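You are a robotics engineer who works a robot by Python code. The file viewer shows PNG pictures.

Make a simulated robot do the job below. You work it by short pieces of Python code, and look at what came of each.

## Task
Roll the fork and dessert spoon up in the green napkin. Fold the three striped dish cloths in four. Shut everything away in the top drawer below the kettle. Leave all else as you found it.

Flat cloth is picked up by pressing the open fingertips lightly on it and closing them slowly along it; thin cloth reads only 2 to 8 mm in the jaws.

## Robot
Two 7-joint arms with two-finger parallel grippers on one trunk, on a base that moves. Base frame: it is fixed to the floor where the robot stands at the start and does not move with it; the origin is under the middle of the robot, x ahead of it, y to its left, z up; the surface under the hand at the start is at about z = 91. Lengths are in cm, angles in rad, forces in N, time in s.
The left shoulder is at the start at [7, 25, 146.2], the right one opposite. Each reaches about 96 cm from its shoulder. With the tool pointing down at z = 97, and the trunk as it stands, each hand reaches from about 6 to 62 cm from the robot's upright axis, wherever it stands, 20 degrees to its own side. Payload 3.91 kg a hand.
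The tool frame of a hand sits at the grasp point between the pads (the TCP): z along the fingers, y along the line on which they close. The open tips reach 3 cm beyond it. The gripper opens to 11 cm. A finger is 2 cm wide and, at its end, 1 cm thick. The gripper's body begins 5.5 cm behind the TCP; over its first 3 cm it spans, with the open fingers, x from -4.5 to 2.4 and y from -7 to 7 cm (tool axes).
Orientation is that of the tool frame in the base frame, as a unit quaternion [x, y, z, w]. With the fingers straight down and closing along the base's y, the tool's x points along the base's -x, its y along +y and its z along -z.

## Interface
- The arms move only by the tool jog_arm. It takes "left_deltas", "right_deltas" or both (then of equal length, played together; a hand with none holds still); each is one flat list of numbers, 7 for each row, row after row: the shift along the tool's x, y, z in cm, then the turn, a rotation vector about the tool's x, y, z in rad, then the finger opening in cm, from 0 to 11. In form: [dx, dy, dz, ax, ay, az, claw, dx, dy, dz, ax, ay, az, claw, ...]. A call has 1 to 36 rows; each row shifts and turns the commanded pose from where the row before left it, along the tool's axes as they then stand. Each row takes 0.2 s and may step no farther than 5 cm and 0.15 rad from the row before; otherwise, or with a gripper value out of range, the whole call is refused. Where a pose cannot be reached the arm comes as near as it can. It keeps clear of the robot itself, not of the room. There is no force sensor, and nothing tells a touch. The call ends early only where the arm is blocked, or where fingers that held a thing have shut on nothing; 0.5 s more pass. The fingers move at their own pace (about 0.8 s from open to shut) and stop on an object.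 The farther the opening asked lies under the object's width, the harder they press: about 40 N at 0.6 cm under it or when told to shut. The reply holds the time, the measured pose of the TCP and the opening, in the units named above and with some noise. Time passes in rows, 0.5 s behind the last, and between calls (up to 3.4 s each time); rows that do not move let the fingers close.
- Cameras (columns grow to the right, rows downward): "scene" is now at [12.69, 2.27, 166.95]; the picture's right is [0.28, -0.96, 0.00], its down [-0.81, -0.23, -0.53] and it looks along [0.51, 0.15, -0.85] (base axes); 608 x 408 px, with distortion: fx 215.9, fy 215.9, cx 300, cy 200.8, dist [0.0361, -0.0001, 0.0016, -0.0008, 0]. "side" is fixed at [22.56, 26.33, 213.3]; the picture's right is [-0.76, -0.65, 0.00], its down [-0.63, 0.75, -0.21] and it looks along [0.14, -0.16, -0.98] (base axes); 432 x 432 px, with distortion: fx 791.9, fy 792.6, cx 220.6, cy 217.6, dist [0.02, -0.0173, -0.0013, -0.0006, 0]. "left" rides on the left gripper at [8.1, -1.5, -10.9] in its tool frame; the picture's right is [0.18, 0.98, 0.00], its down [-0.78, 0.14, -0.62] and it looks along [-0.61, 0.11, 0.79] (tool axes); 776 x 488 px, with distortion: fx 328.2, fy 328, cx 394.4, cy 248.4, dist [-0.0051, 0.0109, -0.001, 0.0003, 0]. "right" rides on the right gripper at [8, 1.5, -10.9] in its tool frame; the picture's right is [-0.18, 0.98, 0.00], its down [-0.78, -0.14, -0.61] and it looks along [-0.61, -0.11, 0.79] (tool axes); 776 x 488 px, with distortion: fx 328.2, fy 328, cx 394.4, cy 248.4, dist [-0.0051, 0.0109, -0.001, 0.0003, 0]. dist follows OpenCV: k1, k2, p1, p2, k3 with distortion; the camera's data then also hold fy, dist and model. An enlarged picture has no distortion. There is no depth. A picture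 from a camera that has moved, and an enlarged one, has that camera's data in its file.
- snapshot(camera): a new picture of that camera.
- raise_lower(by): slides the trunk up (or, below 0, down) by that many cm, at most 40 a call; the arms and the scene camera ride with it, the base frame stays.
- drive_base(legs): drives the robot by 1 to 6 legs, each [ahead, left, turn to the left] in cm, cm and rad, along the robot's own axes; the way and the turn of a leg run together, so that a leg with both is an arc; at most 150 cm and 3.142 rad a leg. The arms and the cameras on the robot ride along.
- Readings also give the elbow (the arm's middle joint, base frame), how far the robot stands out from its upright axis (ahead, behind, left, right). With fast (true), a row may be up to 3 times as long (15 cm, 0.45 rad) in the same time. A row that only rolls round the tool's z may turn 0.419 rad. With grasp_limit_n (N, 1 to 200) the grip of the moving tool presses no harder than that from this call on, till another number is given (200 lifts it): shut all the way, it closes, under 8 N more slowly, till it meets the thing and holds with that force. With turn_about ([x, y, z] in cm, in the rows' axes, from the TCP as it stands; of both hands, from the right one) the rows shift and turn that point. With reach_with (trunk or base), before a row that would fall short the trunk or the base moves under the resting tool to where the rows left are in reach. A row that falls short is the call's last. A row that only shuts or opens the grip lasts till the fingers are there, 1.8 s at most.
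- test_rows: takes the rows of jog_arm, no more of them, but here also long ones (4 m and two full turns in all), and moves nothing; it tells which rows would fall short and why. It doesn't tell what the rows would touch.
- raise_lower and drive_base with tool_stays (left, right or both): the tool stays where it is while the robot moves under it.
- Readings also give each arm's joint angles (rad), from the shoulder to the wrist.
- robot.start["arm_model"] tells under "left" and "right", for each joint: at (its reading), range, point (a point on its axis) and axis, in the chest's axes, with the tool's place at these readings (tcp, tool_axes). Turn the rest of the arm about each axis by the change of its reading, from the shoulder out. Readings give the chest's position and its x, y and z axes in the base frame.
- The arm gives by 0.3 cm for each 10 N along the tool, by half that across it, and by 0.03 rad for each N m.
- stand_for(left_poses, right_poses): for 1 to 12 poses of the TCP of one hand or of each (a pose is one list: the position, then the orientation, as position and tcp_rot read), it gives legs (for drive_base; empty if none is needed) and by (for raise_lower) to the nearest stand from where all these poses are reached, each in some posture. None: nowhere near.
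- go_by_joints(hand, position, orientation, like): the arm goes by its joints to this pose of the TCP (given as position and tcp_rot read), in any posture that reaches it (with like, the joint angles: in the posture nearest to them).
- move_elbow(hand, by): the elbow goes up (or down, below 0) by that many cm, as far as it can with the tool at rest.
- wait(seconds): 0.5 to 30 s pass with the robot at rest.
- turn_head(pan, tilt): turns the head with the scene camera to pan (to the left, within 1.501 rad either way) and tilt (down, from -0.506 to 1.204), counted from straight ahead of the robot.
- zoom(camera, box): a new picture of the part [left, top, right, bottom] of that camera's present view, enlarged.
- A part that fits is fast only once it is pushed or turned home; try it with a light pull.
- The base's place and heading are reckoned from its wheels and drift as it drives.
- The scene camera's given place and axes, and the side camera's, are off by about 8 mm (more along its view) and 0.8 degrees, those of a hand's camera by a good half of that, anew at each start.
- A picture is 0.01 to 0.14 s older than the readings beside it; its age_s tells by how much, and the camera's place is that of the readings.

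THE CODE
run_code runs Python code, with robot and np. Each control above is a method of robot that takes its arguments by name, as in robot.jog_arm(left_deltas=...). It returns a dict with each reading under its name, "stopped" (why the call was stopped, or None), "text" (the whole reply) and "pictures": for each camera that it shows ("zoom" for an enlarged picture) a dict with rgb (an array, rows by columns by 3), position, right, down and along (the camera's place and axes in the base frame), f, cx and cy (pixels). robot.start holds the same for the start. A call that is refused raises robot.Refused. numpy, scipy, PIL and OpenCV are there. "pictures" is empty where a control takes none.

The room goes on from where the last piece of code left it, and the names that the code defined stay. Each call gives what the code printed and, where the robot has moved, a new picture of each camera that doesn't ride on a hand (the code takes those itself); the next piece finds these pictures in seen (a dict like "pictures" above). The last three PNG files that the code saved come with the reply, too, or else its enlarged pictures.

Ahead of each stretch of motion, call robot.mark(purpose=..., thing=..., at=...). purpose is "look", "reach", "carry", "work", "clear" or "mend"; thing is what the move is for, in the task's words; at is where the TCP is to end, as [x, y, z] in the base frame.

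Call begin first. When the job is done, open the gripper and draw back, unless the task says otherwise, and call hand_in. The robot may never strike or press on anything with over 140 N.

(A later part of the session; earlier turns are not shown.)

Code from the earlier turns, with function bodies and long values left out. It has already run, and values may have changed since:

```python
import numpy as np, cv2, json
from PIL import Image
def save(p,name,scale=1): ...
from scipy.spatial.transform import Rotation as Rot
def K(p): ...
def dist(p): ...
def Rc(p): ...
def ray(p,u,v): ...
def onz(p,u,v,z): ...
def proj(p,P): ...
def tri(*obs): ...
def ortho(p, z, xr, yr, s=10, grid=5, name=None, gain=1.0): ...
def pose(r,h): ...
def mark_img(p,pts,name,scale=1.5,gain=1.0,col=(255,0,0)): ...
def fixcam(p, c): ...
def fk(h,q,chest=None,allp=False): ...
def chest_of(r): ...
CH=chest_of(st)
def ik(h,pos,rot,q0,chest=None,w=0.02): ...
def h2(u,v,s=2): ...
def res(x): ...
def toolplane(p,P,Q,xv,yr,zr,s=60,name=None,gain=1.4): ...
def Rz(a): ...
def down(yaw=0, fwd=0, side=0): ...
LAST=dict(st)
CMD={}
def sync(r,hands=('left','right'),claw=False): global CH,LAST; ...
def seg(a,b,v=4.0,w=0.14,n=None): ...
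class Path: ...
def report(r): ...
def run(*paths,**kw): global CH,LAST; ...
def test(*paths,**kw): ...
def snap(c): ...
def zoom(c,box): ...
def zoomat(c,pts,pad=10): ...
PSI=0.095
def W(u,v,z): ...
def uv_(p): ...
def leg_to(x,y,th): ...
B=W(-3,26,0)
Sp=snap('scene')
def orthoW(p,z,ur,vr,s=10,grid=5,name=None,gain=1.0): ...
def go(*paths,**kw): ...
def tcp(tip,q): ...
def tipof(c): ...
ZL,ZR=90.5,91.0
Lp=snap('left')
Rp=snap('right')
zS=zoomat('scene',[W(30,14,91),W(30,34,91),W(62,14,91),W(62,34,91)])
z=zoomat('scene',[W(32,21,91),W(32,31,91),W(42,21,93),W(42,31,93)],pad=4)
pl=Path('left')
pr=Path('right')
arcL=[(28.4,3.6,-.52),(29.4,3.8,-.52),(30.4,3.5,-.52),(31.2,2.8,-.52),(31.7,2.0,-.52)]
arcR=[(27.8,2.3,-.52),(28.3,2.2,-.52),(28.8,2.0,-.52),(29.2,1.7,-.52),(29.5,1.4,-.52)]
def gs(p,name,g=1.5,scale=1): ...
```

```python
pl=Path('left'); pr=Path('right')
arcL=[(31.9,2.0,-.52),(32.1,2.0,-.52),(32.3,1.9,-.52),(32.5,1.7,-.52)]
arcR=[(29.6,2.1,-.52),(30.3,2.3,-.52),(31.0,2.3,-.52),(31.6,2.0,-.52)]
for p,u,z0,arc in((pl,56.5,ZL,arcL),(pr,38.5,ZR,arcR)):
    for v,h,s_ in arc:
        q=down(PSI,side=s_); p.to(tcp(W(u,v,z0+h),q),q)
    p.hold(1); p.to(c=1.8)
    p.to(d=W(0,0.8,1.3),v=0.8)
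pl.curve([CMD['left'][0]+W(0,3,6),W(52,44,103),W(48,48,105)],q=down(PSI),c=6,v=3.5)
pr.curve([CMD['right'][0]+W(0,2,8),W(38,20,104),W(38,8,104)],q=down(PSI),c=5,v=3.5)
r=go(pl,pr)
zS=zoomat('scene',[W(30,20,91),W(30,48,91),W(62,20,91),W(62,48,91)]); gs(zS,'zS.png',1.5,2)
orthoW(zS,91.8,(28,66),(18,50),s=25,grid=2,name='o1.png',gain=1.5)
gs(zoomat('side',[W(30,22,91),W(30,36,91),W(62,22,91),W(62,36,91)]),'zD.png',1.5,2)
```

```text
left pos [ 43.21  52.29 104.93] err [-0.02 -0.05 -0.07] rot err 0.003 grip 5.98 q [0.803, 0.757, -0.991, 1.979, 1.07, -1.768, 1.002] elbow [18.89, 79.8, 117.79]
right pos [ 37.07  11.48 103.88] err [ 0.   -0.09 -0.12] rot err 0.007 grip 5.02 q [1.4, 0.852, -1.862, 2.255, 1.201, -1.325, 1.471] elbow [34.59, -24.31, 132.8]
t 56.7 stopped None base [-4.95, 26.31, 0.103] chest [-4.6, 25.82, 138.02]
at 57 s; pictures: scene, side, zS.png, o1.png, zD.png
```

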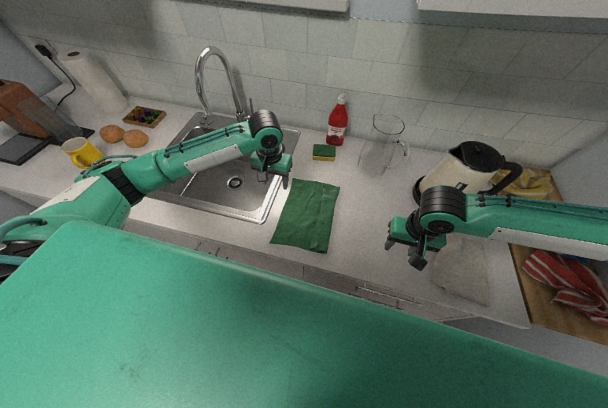

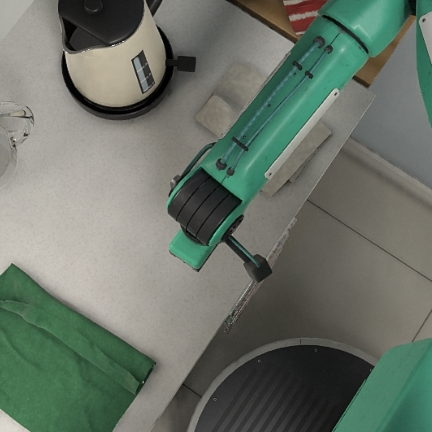

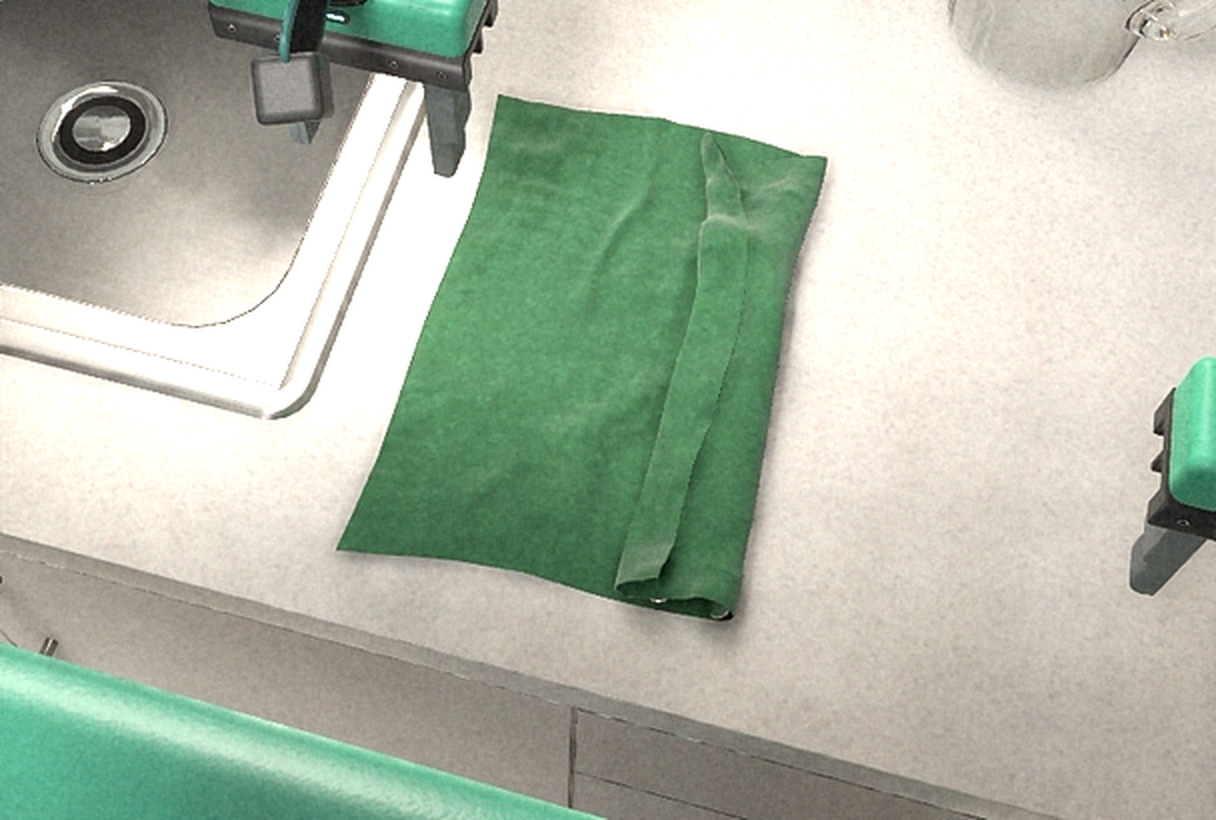

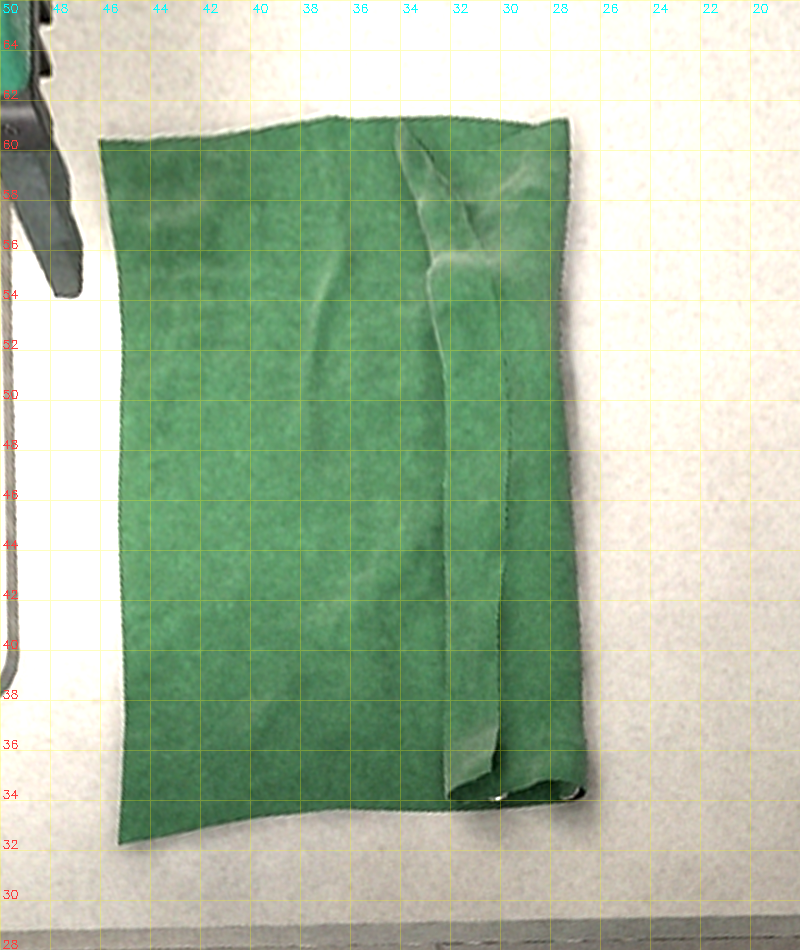

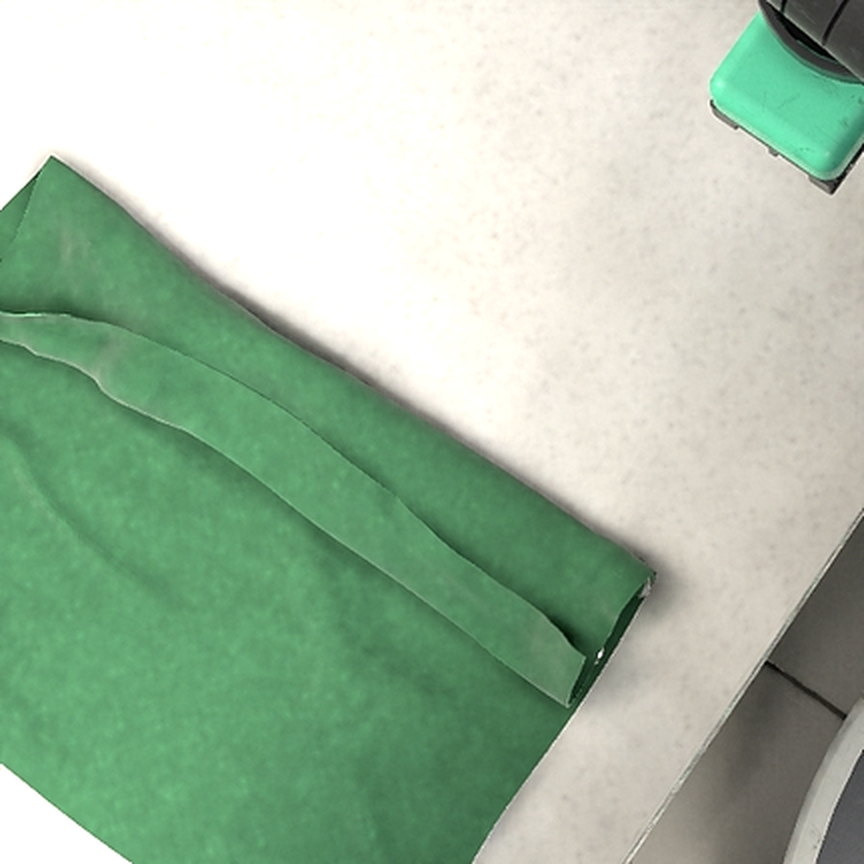

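```python
def level(roll=0,pitch=0.0,yaw=None):
    yaw=PSI if yaw is None else yaw
    M=Rot.from_matrix(np.array([[0,0,1.],[0,-1,0],[1,0,0]]).T)  # x up, y -> -y, z -> +x
    return Rz(yaw)*Rot.from_rotvec([0,pitch,0])*M*Rot.from_rotvec([0,0,-roll])
def chest_at(u,v,z,th=0.103): return W(u+0.4,v,z),Rz(th).as_matrix()
def jac(h,q,ch):
    p,r=fk(h,q,ch); J=np.zeros((6,7))
    for i in range(7):
        dq=np.array(q,float); dq[i]+=1e-5; p2,r2=fk(h,dq,ch); J[:3,i]=(p2-p)/1e-5; J[3:,i]=30*(r2*r.inv()).as_rotvec()/1e-5
    return J
for ub in(-24,-28,-32):
  for vb in(10,14,18):
    for zc in(112,118,124):
        ch=chest_at(ub,vb,zc)
        q0=np.array([0.2,0.0,0.0,1.8,0,-0.45,-2.8])
        qs,e=ik('left',tcp(W(36.6,29.4,92.3),level(0,.07)),level(0,.07),q0,ch,w=0.3)
        q=qs.copy(); tot=0
        for a_ in np.arange(0.2,7.6,0.2):
            Q=level(a_,0.02); q,e2=ik('left',tcp(W(36.6,30.5+12*a_/6.28,93.5),Q),Q,q,ch,w=0.3)
            if e2>0.1: break
            tot=a_; qe=q
        el=fk('left',qs,ch,True)[2][3]; el2=fk('left',qe,ch,True)[2][3]
        print(ub,vb,zc,qs.round(2),'e%.2f'%e,'tot %.1f'%tot,uv_(el).round(0),uv_(el2).round(0))
```

```text
-24 10 112 [ 0.   -0.02 -0.17  2.24 -0.23 -0.76 -2.98] e0.00 tot 7.0 [-15.  34.  72.] [-8. 20. 76.]
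-24 10 118 [-0.09 -0.04 -0.14  2.14 -0.25 -0.57 -2.97] e0.00 tot 7.0 [-19.  33.  78.] [-11.  20.  81.]
-24 10 124 [-0.15 -0.07 -0.11  2.02 -0.26 -0.39 -2.97] e0.00 tot 7.2 [-21.  32.  84.] [-13.  20.  87.]
-24 14 112 [-0.   -0.12 -0.23  2.22 -0.34 -0.75 -2.99] e0.00 tot 6.8 [-15.  34.  72.] [-11.  24.  75.]
-24 14 118 [-0.1  -0.14 -0.19  2.12 -0.35 -0.56 -2.98] e0.00 tot 7.0 [-19.  33.  79.] [-14.  24.  81.]
-24 14 124 [-0.16 -0.17 -0.15  2.   -0.35 -0.37 -3.  ] e0.00 tot 7.2 [-21.  32.  85.] [-16.  24.  87.]
-24 18 112 [-0.02 -0.22 -0.29  2.18 -0.45 -0.72 -3.  ] e0.00 tot 6.8 [-16.  34.  73.] [-13.  28.  75.]
-24 18 118 [-0.11 -0.24 -0.24  2.09 -0.45 -0.53 -3.  ] e0.00 tot 6.8 [-19.  33.  79.] [-16.  28.  81.]
-24 18 124 [-0.17 -0.27 -0.18  1.97 -0.45 -0.34 -3.  ] e0.00 tot 7.2 [-21.  32.  86.] [-18.  28.  87.]
-28 10 112 [ 0.1  -0.02 -0.16  2.14 -0.22 -0.75 -2.97] e0.00 tot 7.0 [-15.  34.  72.] [-8. 20. 77.]
-28 10 118 [ 0.01 -0.04 -0.14  2.04 -0.24 -0.57 -2.96] e0.00 tot 7.0 [-19.  33.  78.] [-11.  20.  82.]
-28 10 124 [-0.05 -0.07 -0.1   1.93 -0.26 -0.4  -2.96] e0.00 tot 7.2 [-21.  32.  84.] [-13.  20.  88.]
-28 14 112 [ 0.09 -0.12 -0.21  2.12 -0.32 -0.74 -2.98] e0.00 tot 6.8 [-16.  34.  73.] [-11.  24.  76.]
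-28 14 118 [ 0.01 -0.14 -0.17  2.02 -0.34 -0.56 -2.98] e0.00 tot 7.0 [-19.  33.  79.] [-14.  24.  82.]
-28 14 124 [-0.05 -0.17 -0.13  1.91 -0.34 -0.38 -2.99] e0.00 tot 7.2 [-21.  32.  85.] [-16.  24.  87.]
-28 18 112 [ 0.08 -0.22 -0.25  2.08 -0.43 -0.72 -2.99] e0.00 tot 6.8 [-16.  34.  73.] [-14.  28.  76.]
-28 18 118 [-0.   -0.24 -0.21  1.99 -0.44 -0.53 -2.98] e0.00 tot 6.8 [-19.  33.  79.] [-17.  28.  81.]
-28 18 124 [-0.06 -0.27 -0.15  1.88 -0.44 -0.35 -3.  ] e0.00 tot 7.2 [-21.  32.  86.] [-18.  28.  87.]
-32 10 112 [ 0.19 -0.02 -0.15  2.03 -0.21 -0.73 -2.97] e0.00 tot 7.0 [-16.  34.  73.] [-9. 20. 78.]
-32 10 118 [ 0.11 -0.04 -0.13  1.94 -0.23 -0.56 -2.96] e0.00 tot 7.2 [-19.  33.  79.] [-12.  20.  83.]
-32 10 124 [ 0.05 -0.07 -0.1   1.82 -0.25 -0.39 -2.96] e0.00 tot 7.4 [-21.  32.  84.] [-13.  21.  89.]
-32 14 112 [ 0.18 -0.12 -0.19  2.01 -0.31 -0.72 -2.97] e0.00 tot 6.8 [-16.  34.  73.] [-12.  24.  77.]
-32 14 118 [ 0.1  -0.14 -0.16  1.92 -0.33 -0.55 -2.97] e0.00 tot 7.0 [-19.  33.  79.] [-15.  24.  82.]
-32 14 124 [ 0.05 -0.17 -0.11  1.8  -0.34 -0.37 -2.98] e0.00 tot 7.2 [-21.  32.  85.] [-16.  24.  88.]
-32 18 112 [ 0.17 -0.22 -0.22  1.97 -0.41 -0.7  -2.97] e0.00 tot 6.8 [-16.  34.  74.] [-14.  28.  77.]
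-32 18 118 [ 0.1  -0.24 -0.18  1.88 -0.43 -0.52 -2.97] e0.00 tot 7.0 [-19.  33.  80.] [-17.  28.  82.]
-32 18 124 [ 0.04 -0.28 -0.12  1.77 -0.43 -0.34 -3.  ] e0.00 tot 7.2 [-21.  32.  86.] [-18.  28.  88.]
at 57 s; pictures: none, as the robot has not moved
```

```python
robot.mark(purpose='reach',thing='green napkin',at=list(W(33.6,29.4,92.5)))
r=robot.move_elbow(hand='right',by=-17); sync(r); report(r); print(r['stands out'])
assert r['stands out'][3]<54
B=W(-28,10.5,0)
r=robot.drive_base(legs=[leg_to(B[0],B[1],0.1)]); sync(r); report(r); print(r['stands out'])
Sp=snap('scene'); gs(Sp,'S.png',1.3,2)
zS=zoomat('scene',[W(28,20,91),W(28,52,91),W(62,20,91),W(62,52,91)])
orthoW(zS,91.3,(24,66),(18,54),s=22,grid=2,name='o1.png',gain=1.3)
```

```text
left pos [ 43.19  52.26 104.94] err [0. 0. 0.] rot err 0.000 grip 5.98 q [0.801, 0.756, -0.991, 1.977, 1.068, -1.766, 1.002] elbow [18.92, 79.79, 117.91]
right pos [ 37.12  11.44 103.88] err [0. 0. 0.] rot err 0.000 grip 5.02 q [0.672, 0.787, -1.031, 2.25, 0.995, -1.798, 1.227] elbow [26.28, -23.4, 115.8]
t 58.7 stopped None base [-4.95, 26.31, 0.103] chest [-4.62, 25.78, 138.16]
[56.0, 29.0, 59.0, 60.0]
Traceback (most recent call last):
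  File "code26", line 4, in <module>
    assert r['stands out'][3]<54
           ^^^^^^^^^^^^^^^^^^^^^
AssertionError
at 59 s; pictures: scene, side
```

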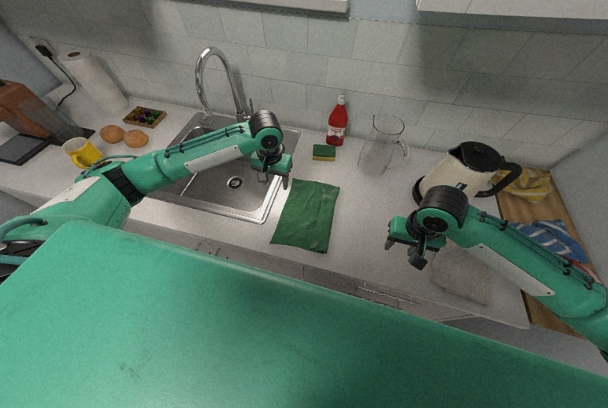

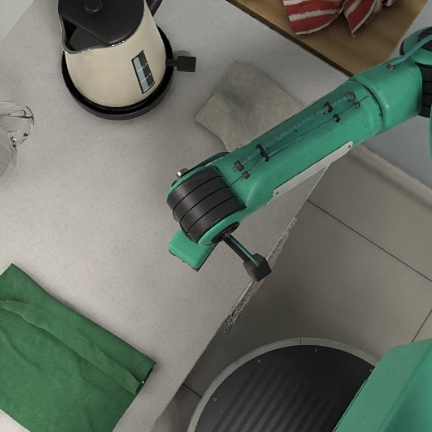

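```python
B=W(-28,11,0)
r=robot.drive_base(legs=[leg_to(B[0],B[1],0.1)],tool_stays='right'); sync(r); report(r); print(r['stands out'])
Sp=snap('scene'); gs(Sp,'S.png',1.3,2)
zS=zoomat('scene',[W(28,20,91),W(28,52,91),W(62,20,91),W(62,52,91)])
orthoW(zS,91.3,(24,66),(18,54),s=22,grid=2,name='o1.png',gain=1.3)
```

```text
left pos [ 19.39  33.93 104.97] err [0. 0. 0.] rot err 0.000 grip 5.98 q [0.801, 0.757, -0.991, 1.981, 1.068, -1.766, 1.004] elbow [-4.89, 61.49, 117.89]
right pos [ 37.16  11.32 103.81] err [0. 0. 0.] rot err 0.000 grip 5.02 q [1.028, 0.183, -1.077, 1.267, 0.935, -1.726, 0.899] elbow [15.41, -18.7, 118.51]
t 65.3 stopped None base [-29.26, 7.63, 0.102] chest [-28.41, 7.55, 138.17]
[71.0, 29.0, 59.0, 39.0]
at 65 s; pictures: scene, side, S.png, o1.png
```

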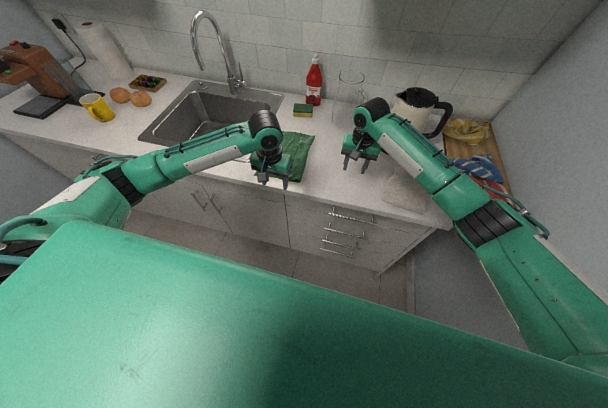

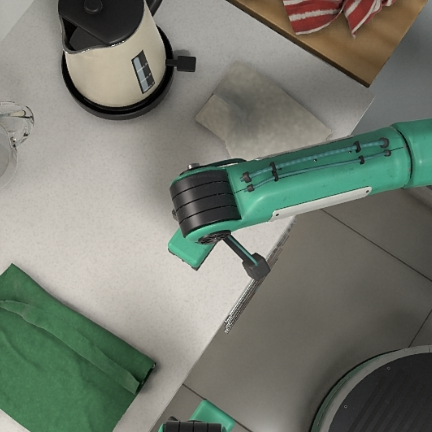

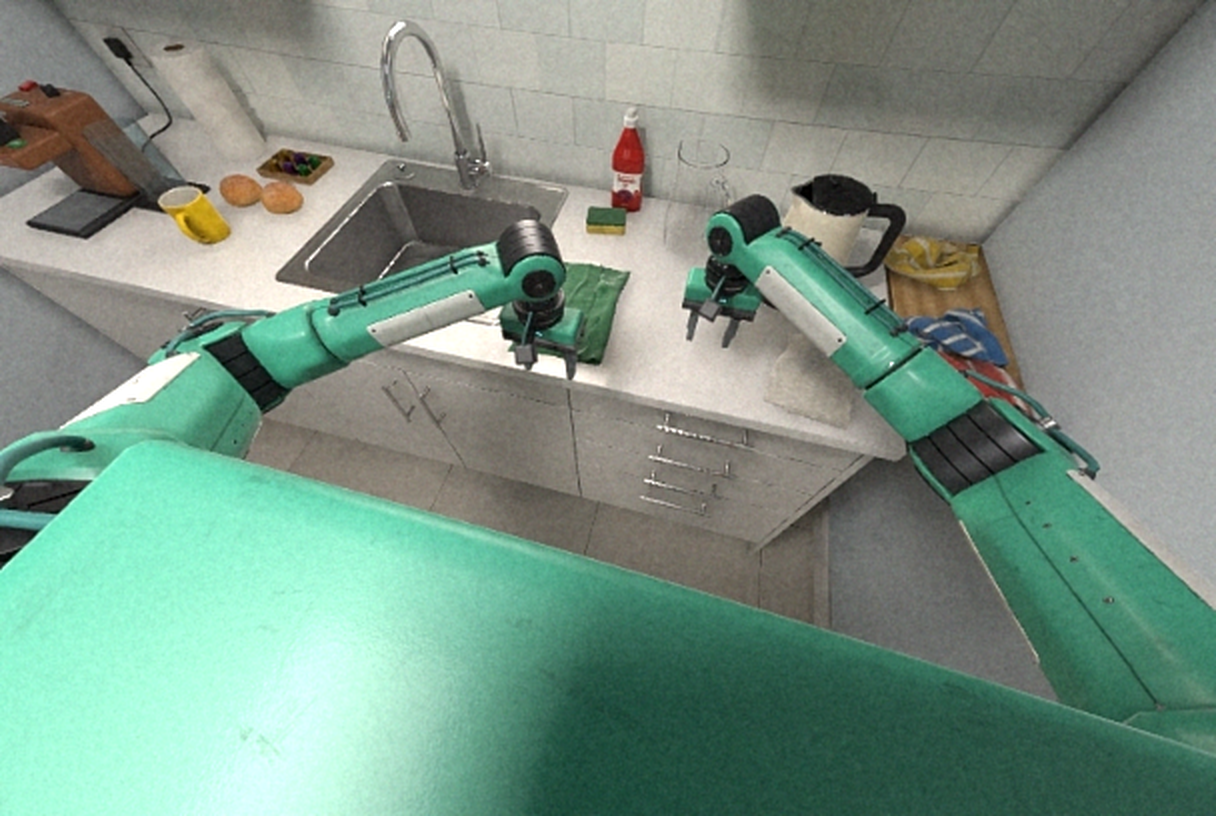

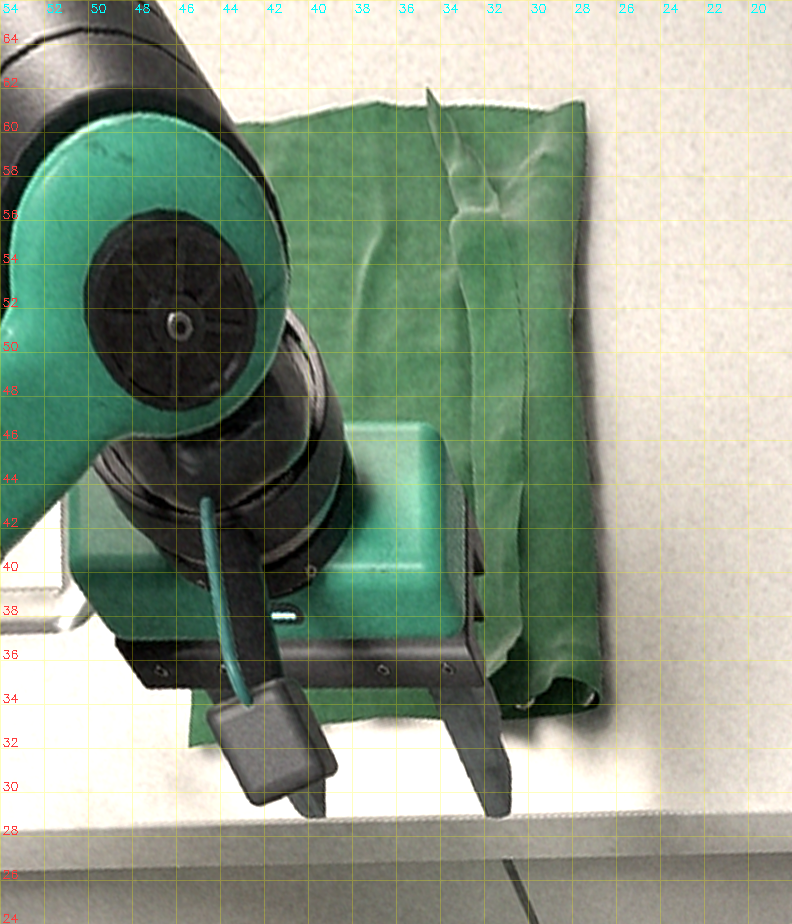

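```python
ch=(CH[0]-np.array([0,0,14.]),CH[1])
Q0=level(0,.07); P0=tcp(W(31.5,29.6,95.0),Q0)
qs,e=ik('left',P0,Q0,np.array([-0.05,-0.05,-0.08,1.93,-0.3,-0.4,-2.9]),ch,w=0.3); print(qs.round(3),e,uv_(fk('left',qs,ch,True)[2][3]))
q0=np.array(LAST['left_joint angles'])
for t in np.linspace(0,1,6):
    p,q=fk('left',q0+(qs-q0)*t); print(uv_(p).round(1),uv_(q.apply([0,0,1])).round(2))
r=robot.go_by_joints(hand='left',position=list(P0+[0,0,14]),orientation=list(Q0.as_quat()),like=list(qs)); sync(r); report(r)
```

```text
[-0.15  -0.035 -0.142  2.104 -0.294 -0.469 -2.924] 0.0009227664433209101 [-25.2367057   33.41738553  84.39552856]
[ 22.2  31.7 105.2] [ 0.01  0.   -1.  ]
[ 25.8  23.  104.9] [ 0.3  -0.27 -0.92]
[ 28.9  18.1 107.1] [ 0.57 -0.44 -0.7 ]
[ 31.1  18.2 109.6] [ 0.79 -0.43 -0.44]
[ 31.3  22.8 110.6] [ 0.94 -0.25 -0.22]
[ 28.5  29.6 109.2] [ 1.    0.   -0.07]
left pos [ 25.53  32.17 109.2 ] err [0. 0. 0.] rot err 0.000 grip 5.98 q [0.705, 0.843, -1.417, 2.114, -0.721, -1.265, -1.447] elbow [-9.2, 63.32, 116.99]
right pos [ 37.14  11.36 103.81] err [0. 0. 0.] rot err 0.000 grip 5.02 q [1.028, 0.183, -1.077, 1.265, 0.935, -1.726, 0.899] elbow [15.41, -18.7, 118.51]
t 68.7 stopped None base [-29.25, 7.63, 0.102] chest [-28.44, 7.62, 138.19]
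at 69 s; pictures: scene, side
```

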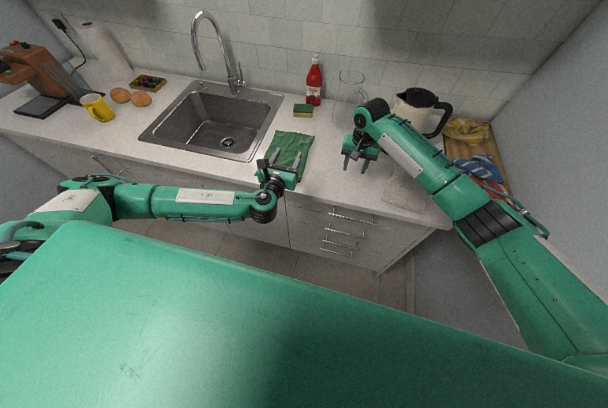

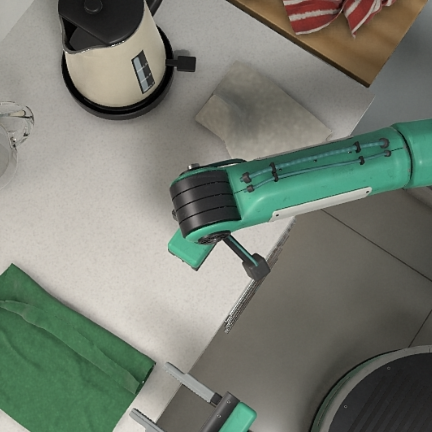

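```python
r=robot.raise_lower(by=-14,tool_stays='right'); sync(r); report(r); print(r['text'])
pl=Path('left').to(tcp(W(36.6,29.6,92.4),Q0),Q0,c=7)
for a_ in np.arange(0.25,6.8,0.25):
    Q=level(a_,0.02); pl.L.append((tcp(W(36.6,30.5+12*a_/6.28,93.5),Q),Q,7))
test(pl)
Lp=snap('left'); gs(Lp,'L.png',1.2,1.5)
orthoW(Lp,91.3,(26,64),(18,50),s=25,grid=1,name='o1.png',gain=1.2)
```

```text
left pos [25.55 32.17 95.27] err [0. 0. 0.] rot err 0.000 grip 5.98 q [0.702, 0.843, -1.412, 2.114, -0.721, -1.262, -1.45] elbow [-9.22, 63.29, 103.01]
right pos [ 37.11  11.42 103.87] err [0. 0. 0.] rot err 0.000 grip 5.02 q [1.19, 0.176, -0.986, 1.347, 1.051, -1.944, 0.962] elbow [18.09, -18.2, 110.51]
t 71.4 stopped None base [-29.25, 7.63, 0.102] chest [-28.5, 7.6, 124.23]
time_s: 71.4
left_position: [25.55, 32.17, 95.27]
left_tcp_rot: [0.73, 0.036, 0.681, -0.031]
left_grip_width: 5.98
left_joint angles: [0.702, 0.843, -1.412, 2.114, -0.721, -1.262, -1.45]
left_elbow: [-9.22, 63.29, 103.01]
right_position: [37.11, 11.42, 103.87]
right_tcp_rot: [-0.049, 0.999, -0.001, 0.001]
right_grip_width: 5.02
right_joint angles: [1.19, 0.176, -0.986, 1.347, 1.051, -1.944, 0.962]
right_elbow: [18.09, -18.2, 110.51]
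trunk travel left (down, up): [-67.7, 26.3]
robot x, y, heading: [-29.25, 7.63, 0.102]
stands out: [72.0, 29.0, 61.0, 38.0]
chest position: [-28.5, 7.6, 124.23]
chest axes: [[0.9947, 0.1023, -0.0038], [-0.1023, 0.9948, -0.0009], [0.0037, 0.0013, 1.0]]
head pan, tilt: [0.281, 1.007]
every row is in reach
at 71 s; pictures: scene, side, L.png, o1.png
```

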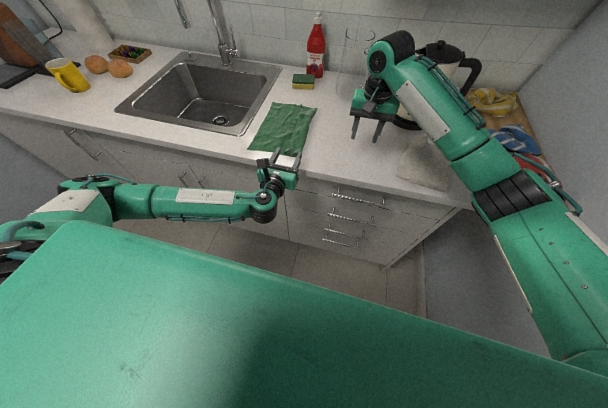

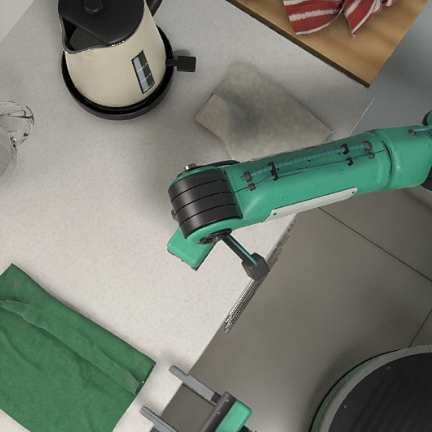

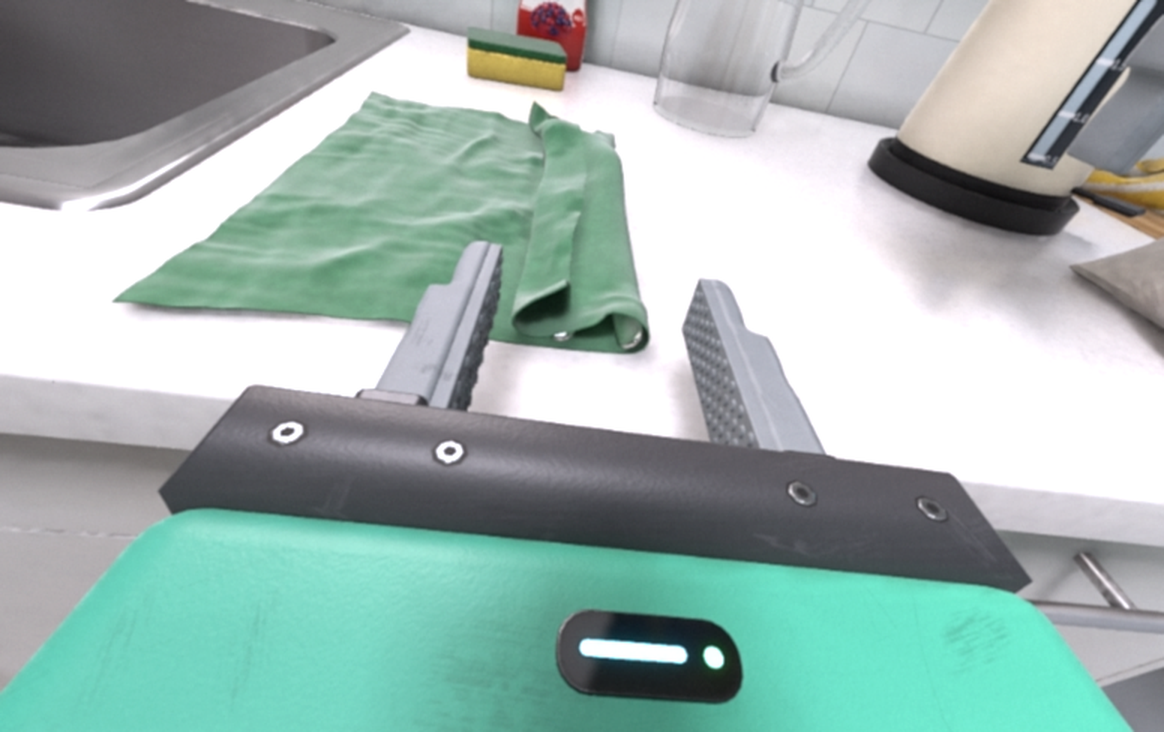

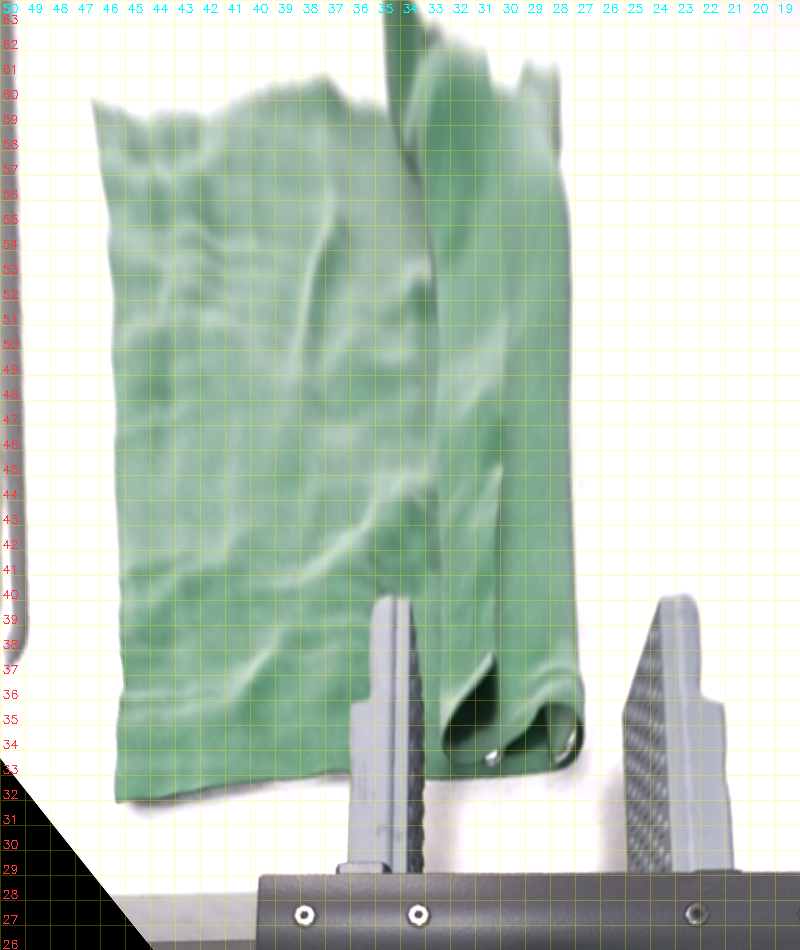

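```python
pl=Path('left').curve([tcp(W(36,29.45,95),Q0),tcp(W(36,29.45,93.0),Q0)],q=Q0,c=7.1,v=1.8).to(tcp(W(36,29.45,92.0),Q0),v=0.4).hold(1)
r=go(pl)
Lp=snap('left'); gs(Lp,'L.png',1.0,1.5)
gs(zoomat('scene',[W(26,23,89),W(26,37,89),W(42,23,94),W(42,37,94)],pad=4),'c.png',1.3,2)
```

```text
left pos [30.01 32.42 92.15] err [-0.05 -0.03 -0.06] rot err 0.006 grip 7.07 q [0.714, 0.778, -1.396, 1.944, -0.726, -1.169, -1.403] elbow [-7.59, 61.6, 101.91]
right pos [ 37.1   11.32 103.84] err [-0.01 -0.1  -0.03] rot err 0.000 grip 5.02 q [1.189, 0.178, -0.984, 1.351, 1.051, -1.944, 0.962] elbow [18.11, -18.29, 110.5]
t 73.1 stopped None base [-29.25, 7.63, 0.102] chest [-28.47, 7.6, 124.23]
at 73 s; pictures: scene, side, L.png, c.png
```

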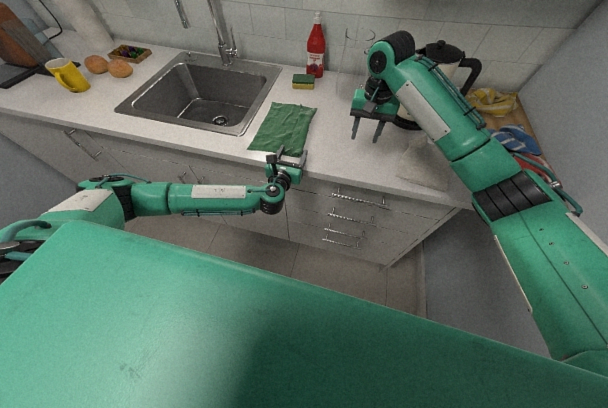

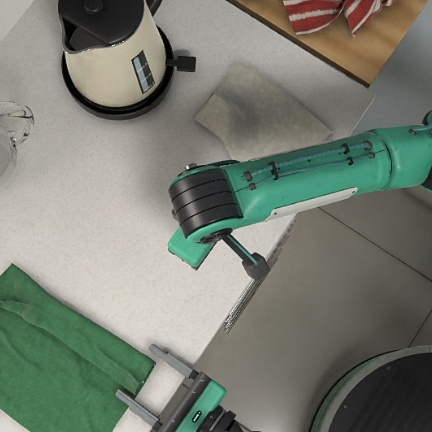

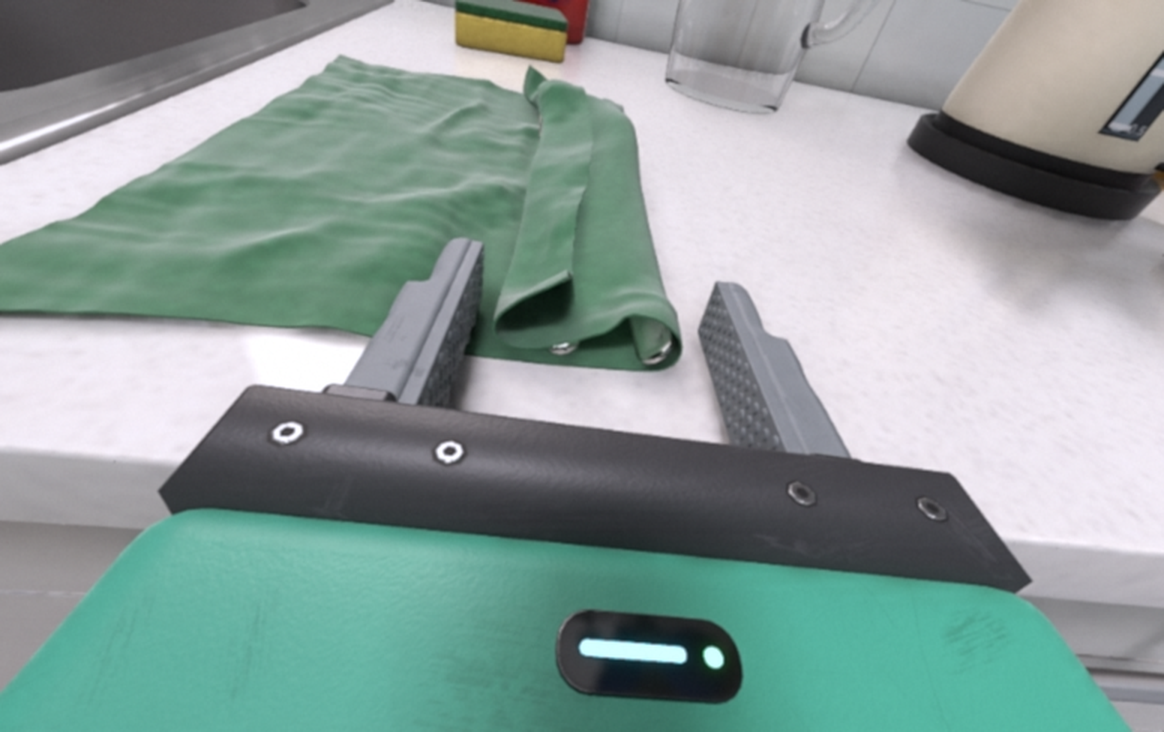

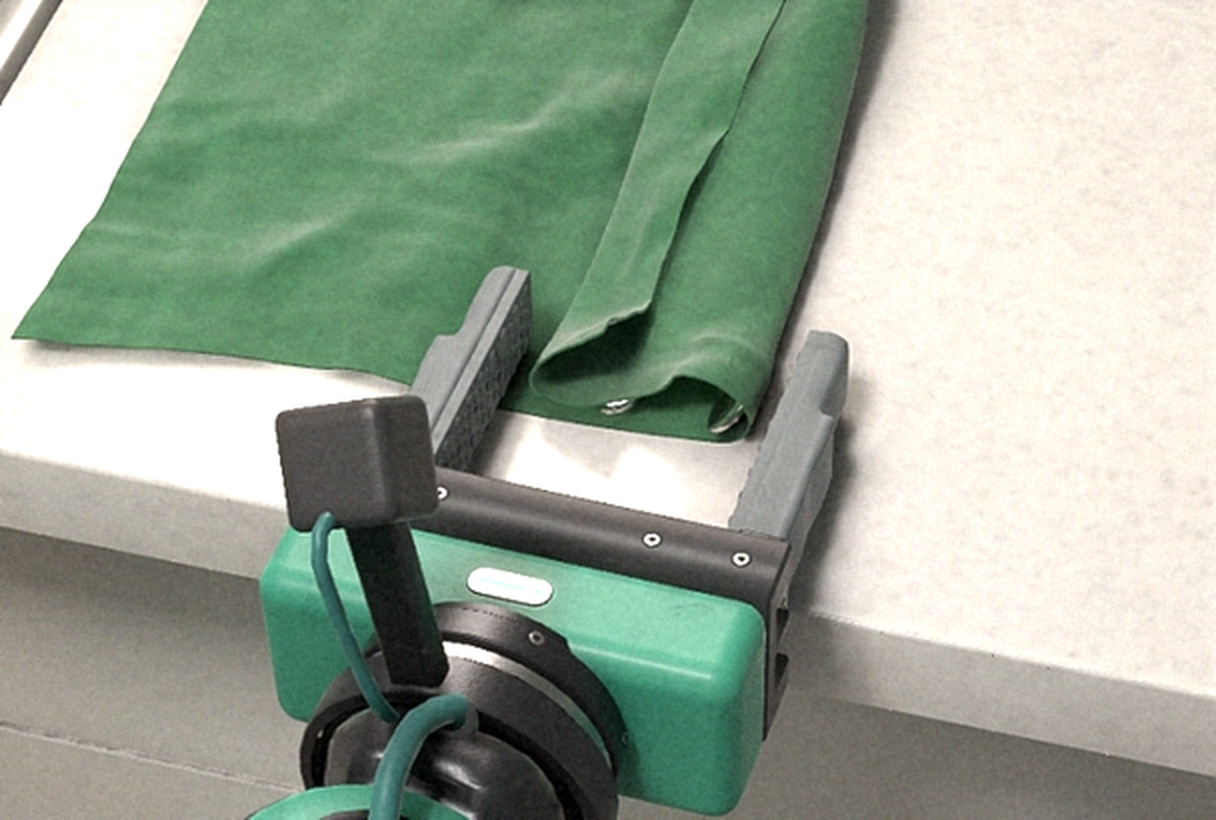

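```python
pl=Path('left').to(tcp(W(36.1,29.45,91.7),Q0),v=0.3).hold(1)
r=go(pl); print(uv_(tipof((*pose(r,'left'),0))), (pose(r,'left')[1]*Q0.inv()).as_rotvec())
Lp=snap('left'); gs(zoom('left',[250,130,560,300]),'L.png',1.0,1.5)
```

```text
left pos [30.14 32.46 91.98] err [-0.02  0.    0.07] rot err 0.005 grip 7.08 q [0.712, 0.777, -1.396, 1.936, -0.731, -1.166, -1.398] elbow [-7.59, 61.5, 101.79]
right pos [ 37.07  11.32 103.87] err [-0.04 -0.1   0.  ] rot err 0.000 grip 5.02 q [1.189, 0.178, -0.986, 1.351, 1.051, -1.944, 0.962] elbow [18.11, -18.29, 110.5]
t 73.8 stopped None base [-29.25, 7.63, 0.102] chest [-28.51, 7.59, 124.24]
[36.07568352 29.46310207 91.76851338] [0.00478377 0.0010193  0.00248587]
at 74 s; pictures: scene, side, L.png
```

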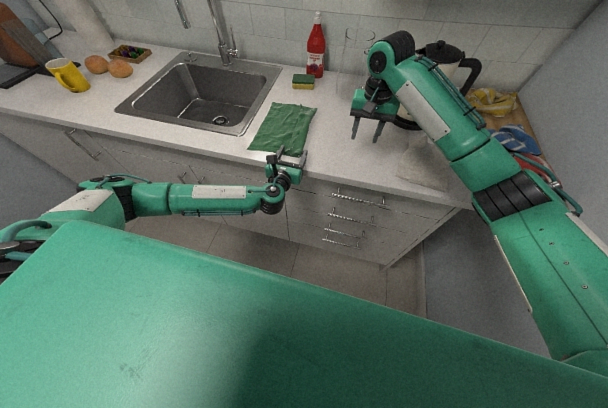

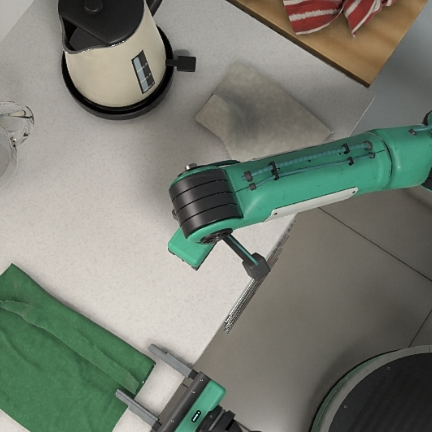

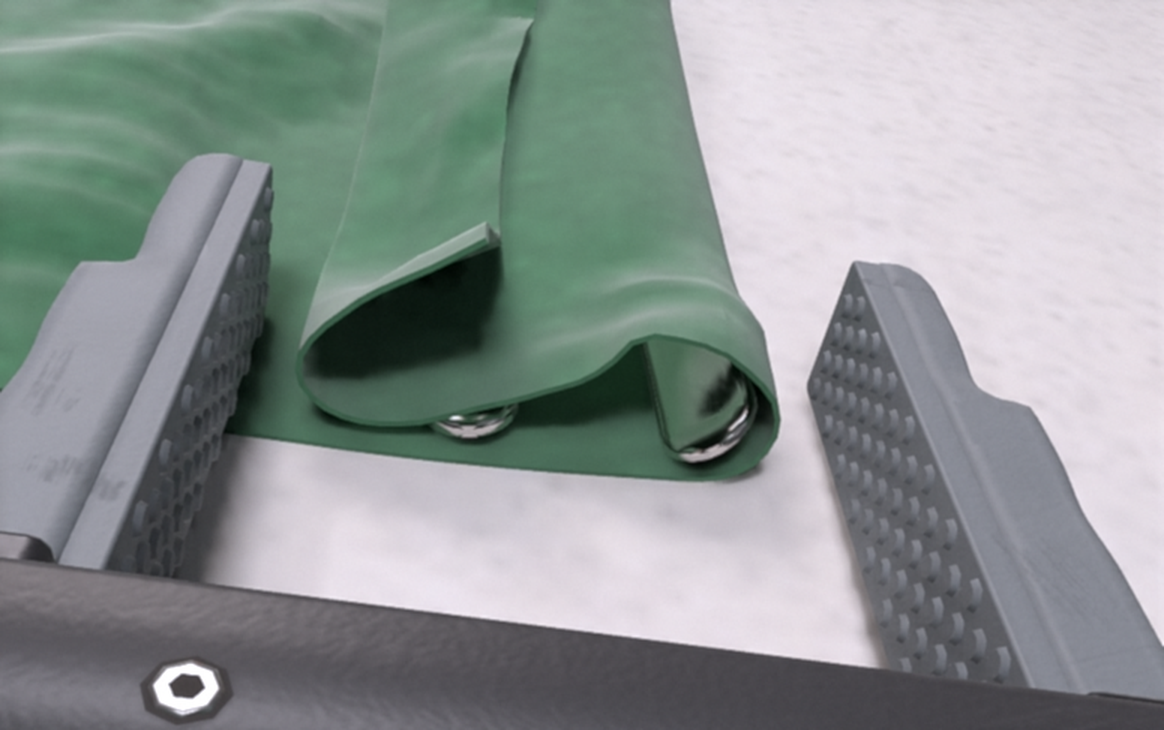

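```python
pl=Path('left').to(tcp(W(36.1,31.2,91.75),Q0),c=2.0,n=7).to(d=W(0,0.1,0),c=1.0).to(c=0).hold(1)
robot.mark(purpose='work',thing='green napkin',at=list(W(33,43,93.3)))
r=go(pl,grasp_limit_n=30)
Lp=snap('left'); gs(zoom('left',[250,30,560,300]),'L.png',1.0,1.5)
gs(zoomat('scene',[W(26,23,89),W(26,47,89),W(62,23,94),W(62,47,94)],pad=4),'c.png',1.3,2)
```

```text
left pos [29.99 34.29 92.06] err [ 0.   -0.01  0.1 ] rot err 0.008 grip 0.53 q [0.707, 0.817, -1.389, 1.941, -0.745, -1.138, -1.372] elbow [-8.49, 62.7, 102.6]
right pos [ 37.07  11.32 103.85] err [-0.04 -0.1  -0.02] rot err 0.000 grip 5.02 q [1.189, 0.178, -0.986, 1.349, 1.051, -1.944, 0.962] elbow [18.11, -18.29, 110.5]
t 76.7 stopped None base [-29.25, 7.63, 0.102] chest [-28.52, 7.59, 124.23]
at 77 s; pictures: scene, side, L.png, c.png
```

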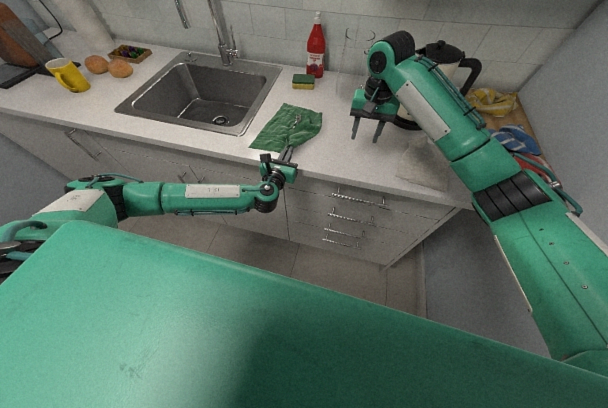

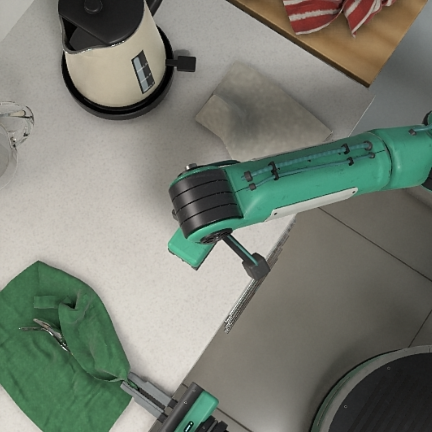

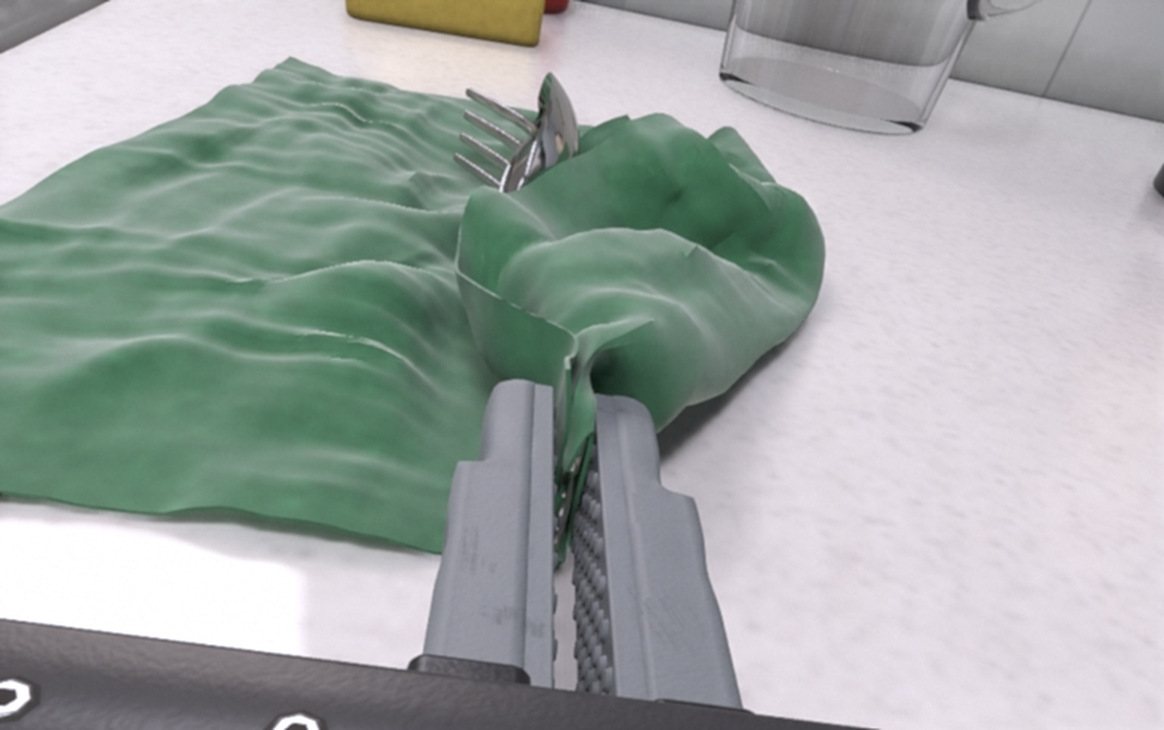

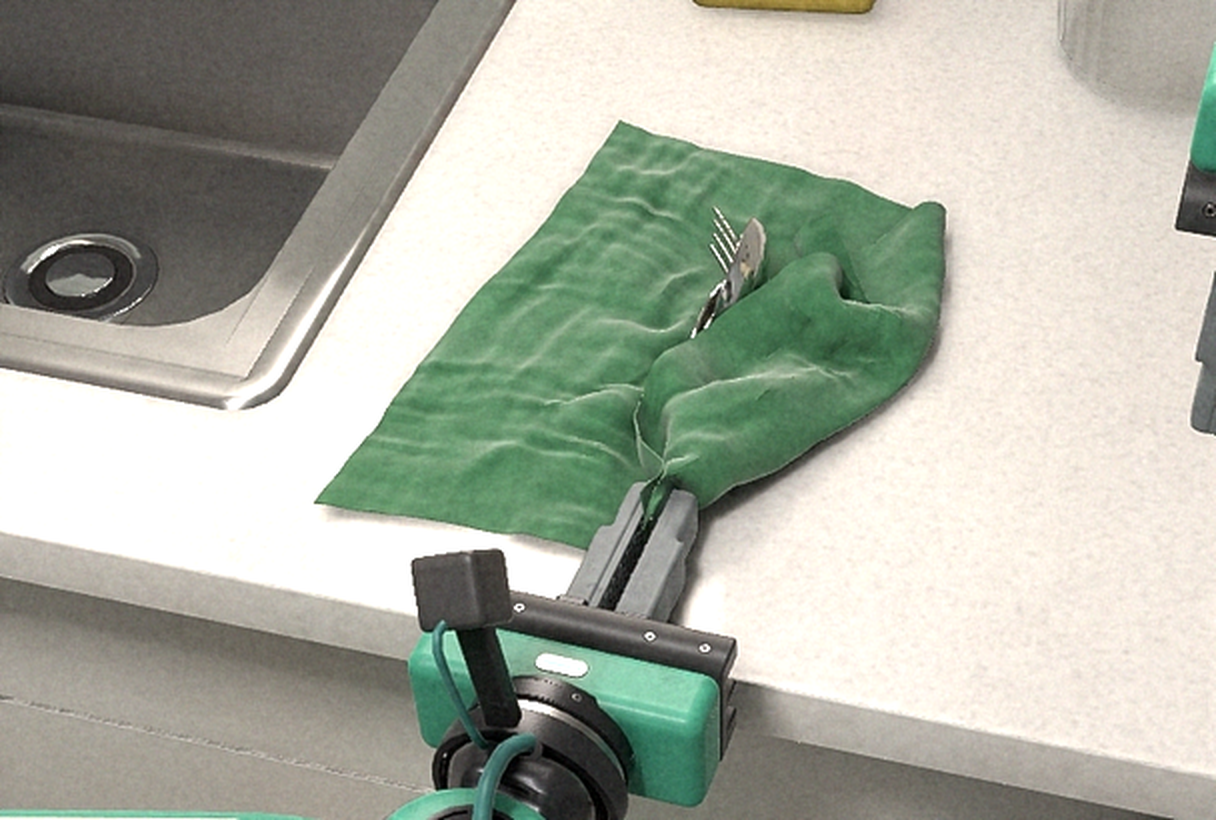

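```python
zD=zoomat('side',[W(32,22,91),W(32,40,91),W(62,22,91),W(62,38,91)]); gs(zD,'zD.png',1.4,2.5)
zS=zoomat('scene',[W(32,22,91),W(32,45,91),W(62,22,91),W(62,45,91)],pad=3); gs(zS,'zS.png',1.4,2)
Dp=snap('side'); orthoW(zD,91.5,(26,66),(18,50),s=25,grid=2,name='o1.png',gain=1.4)
```

```text
at 77 s; pictures: zD.png, zS.png, o1.png
```

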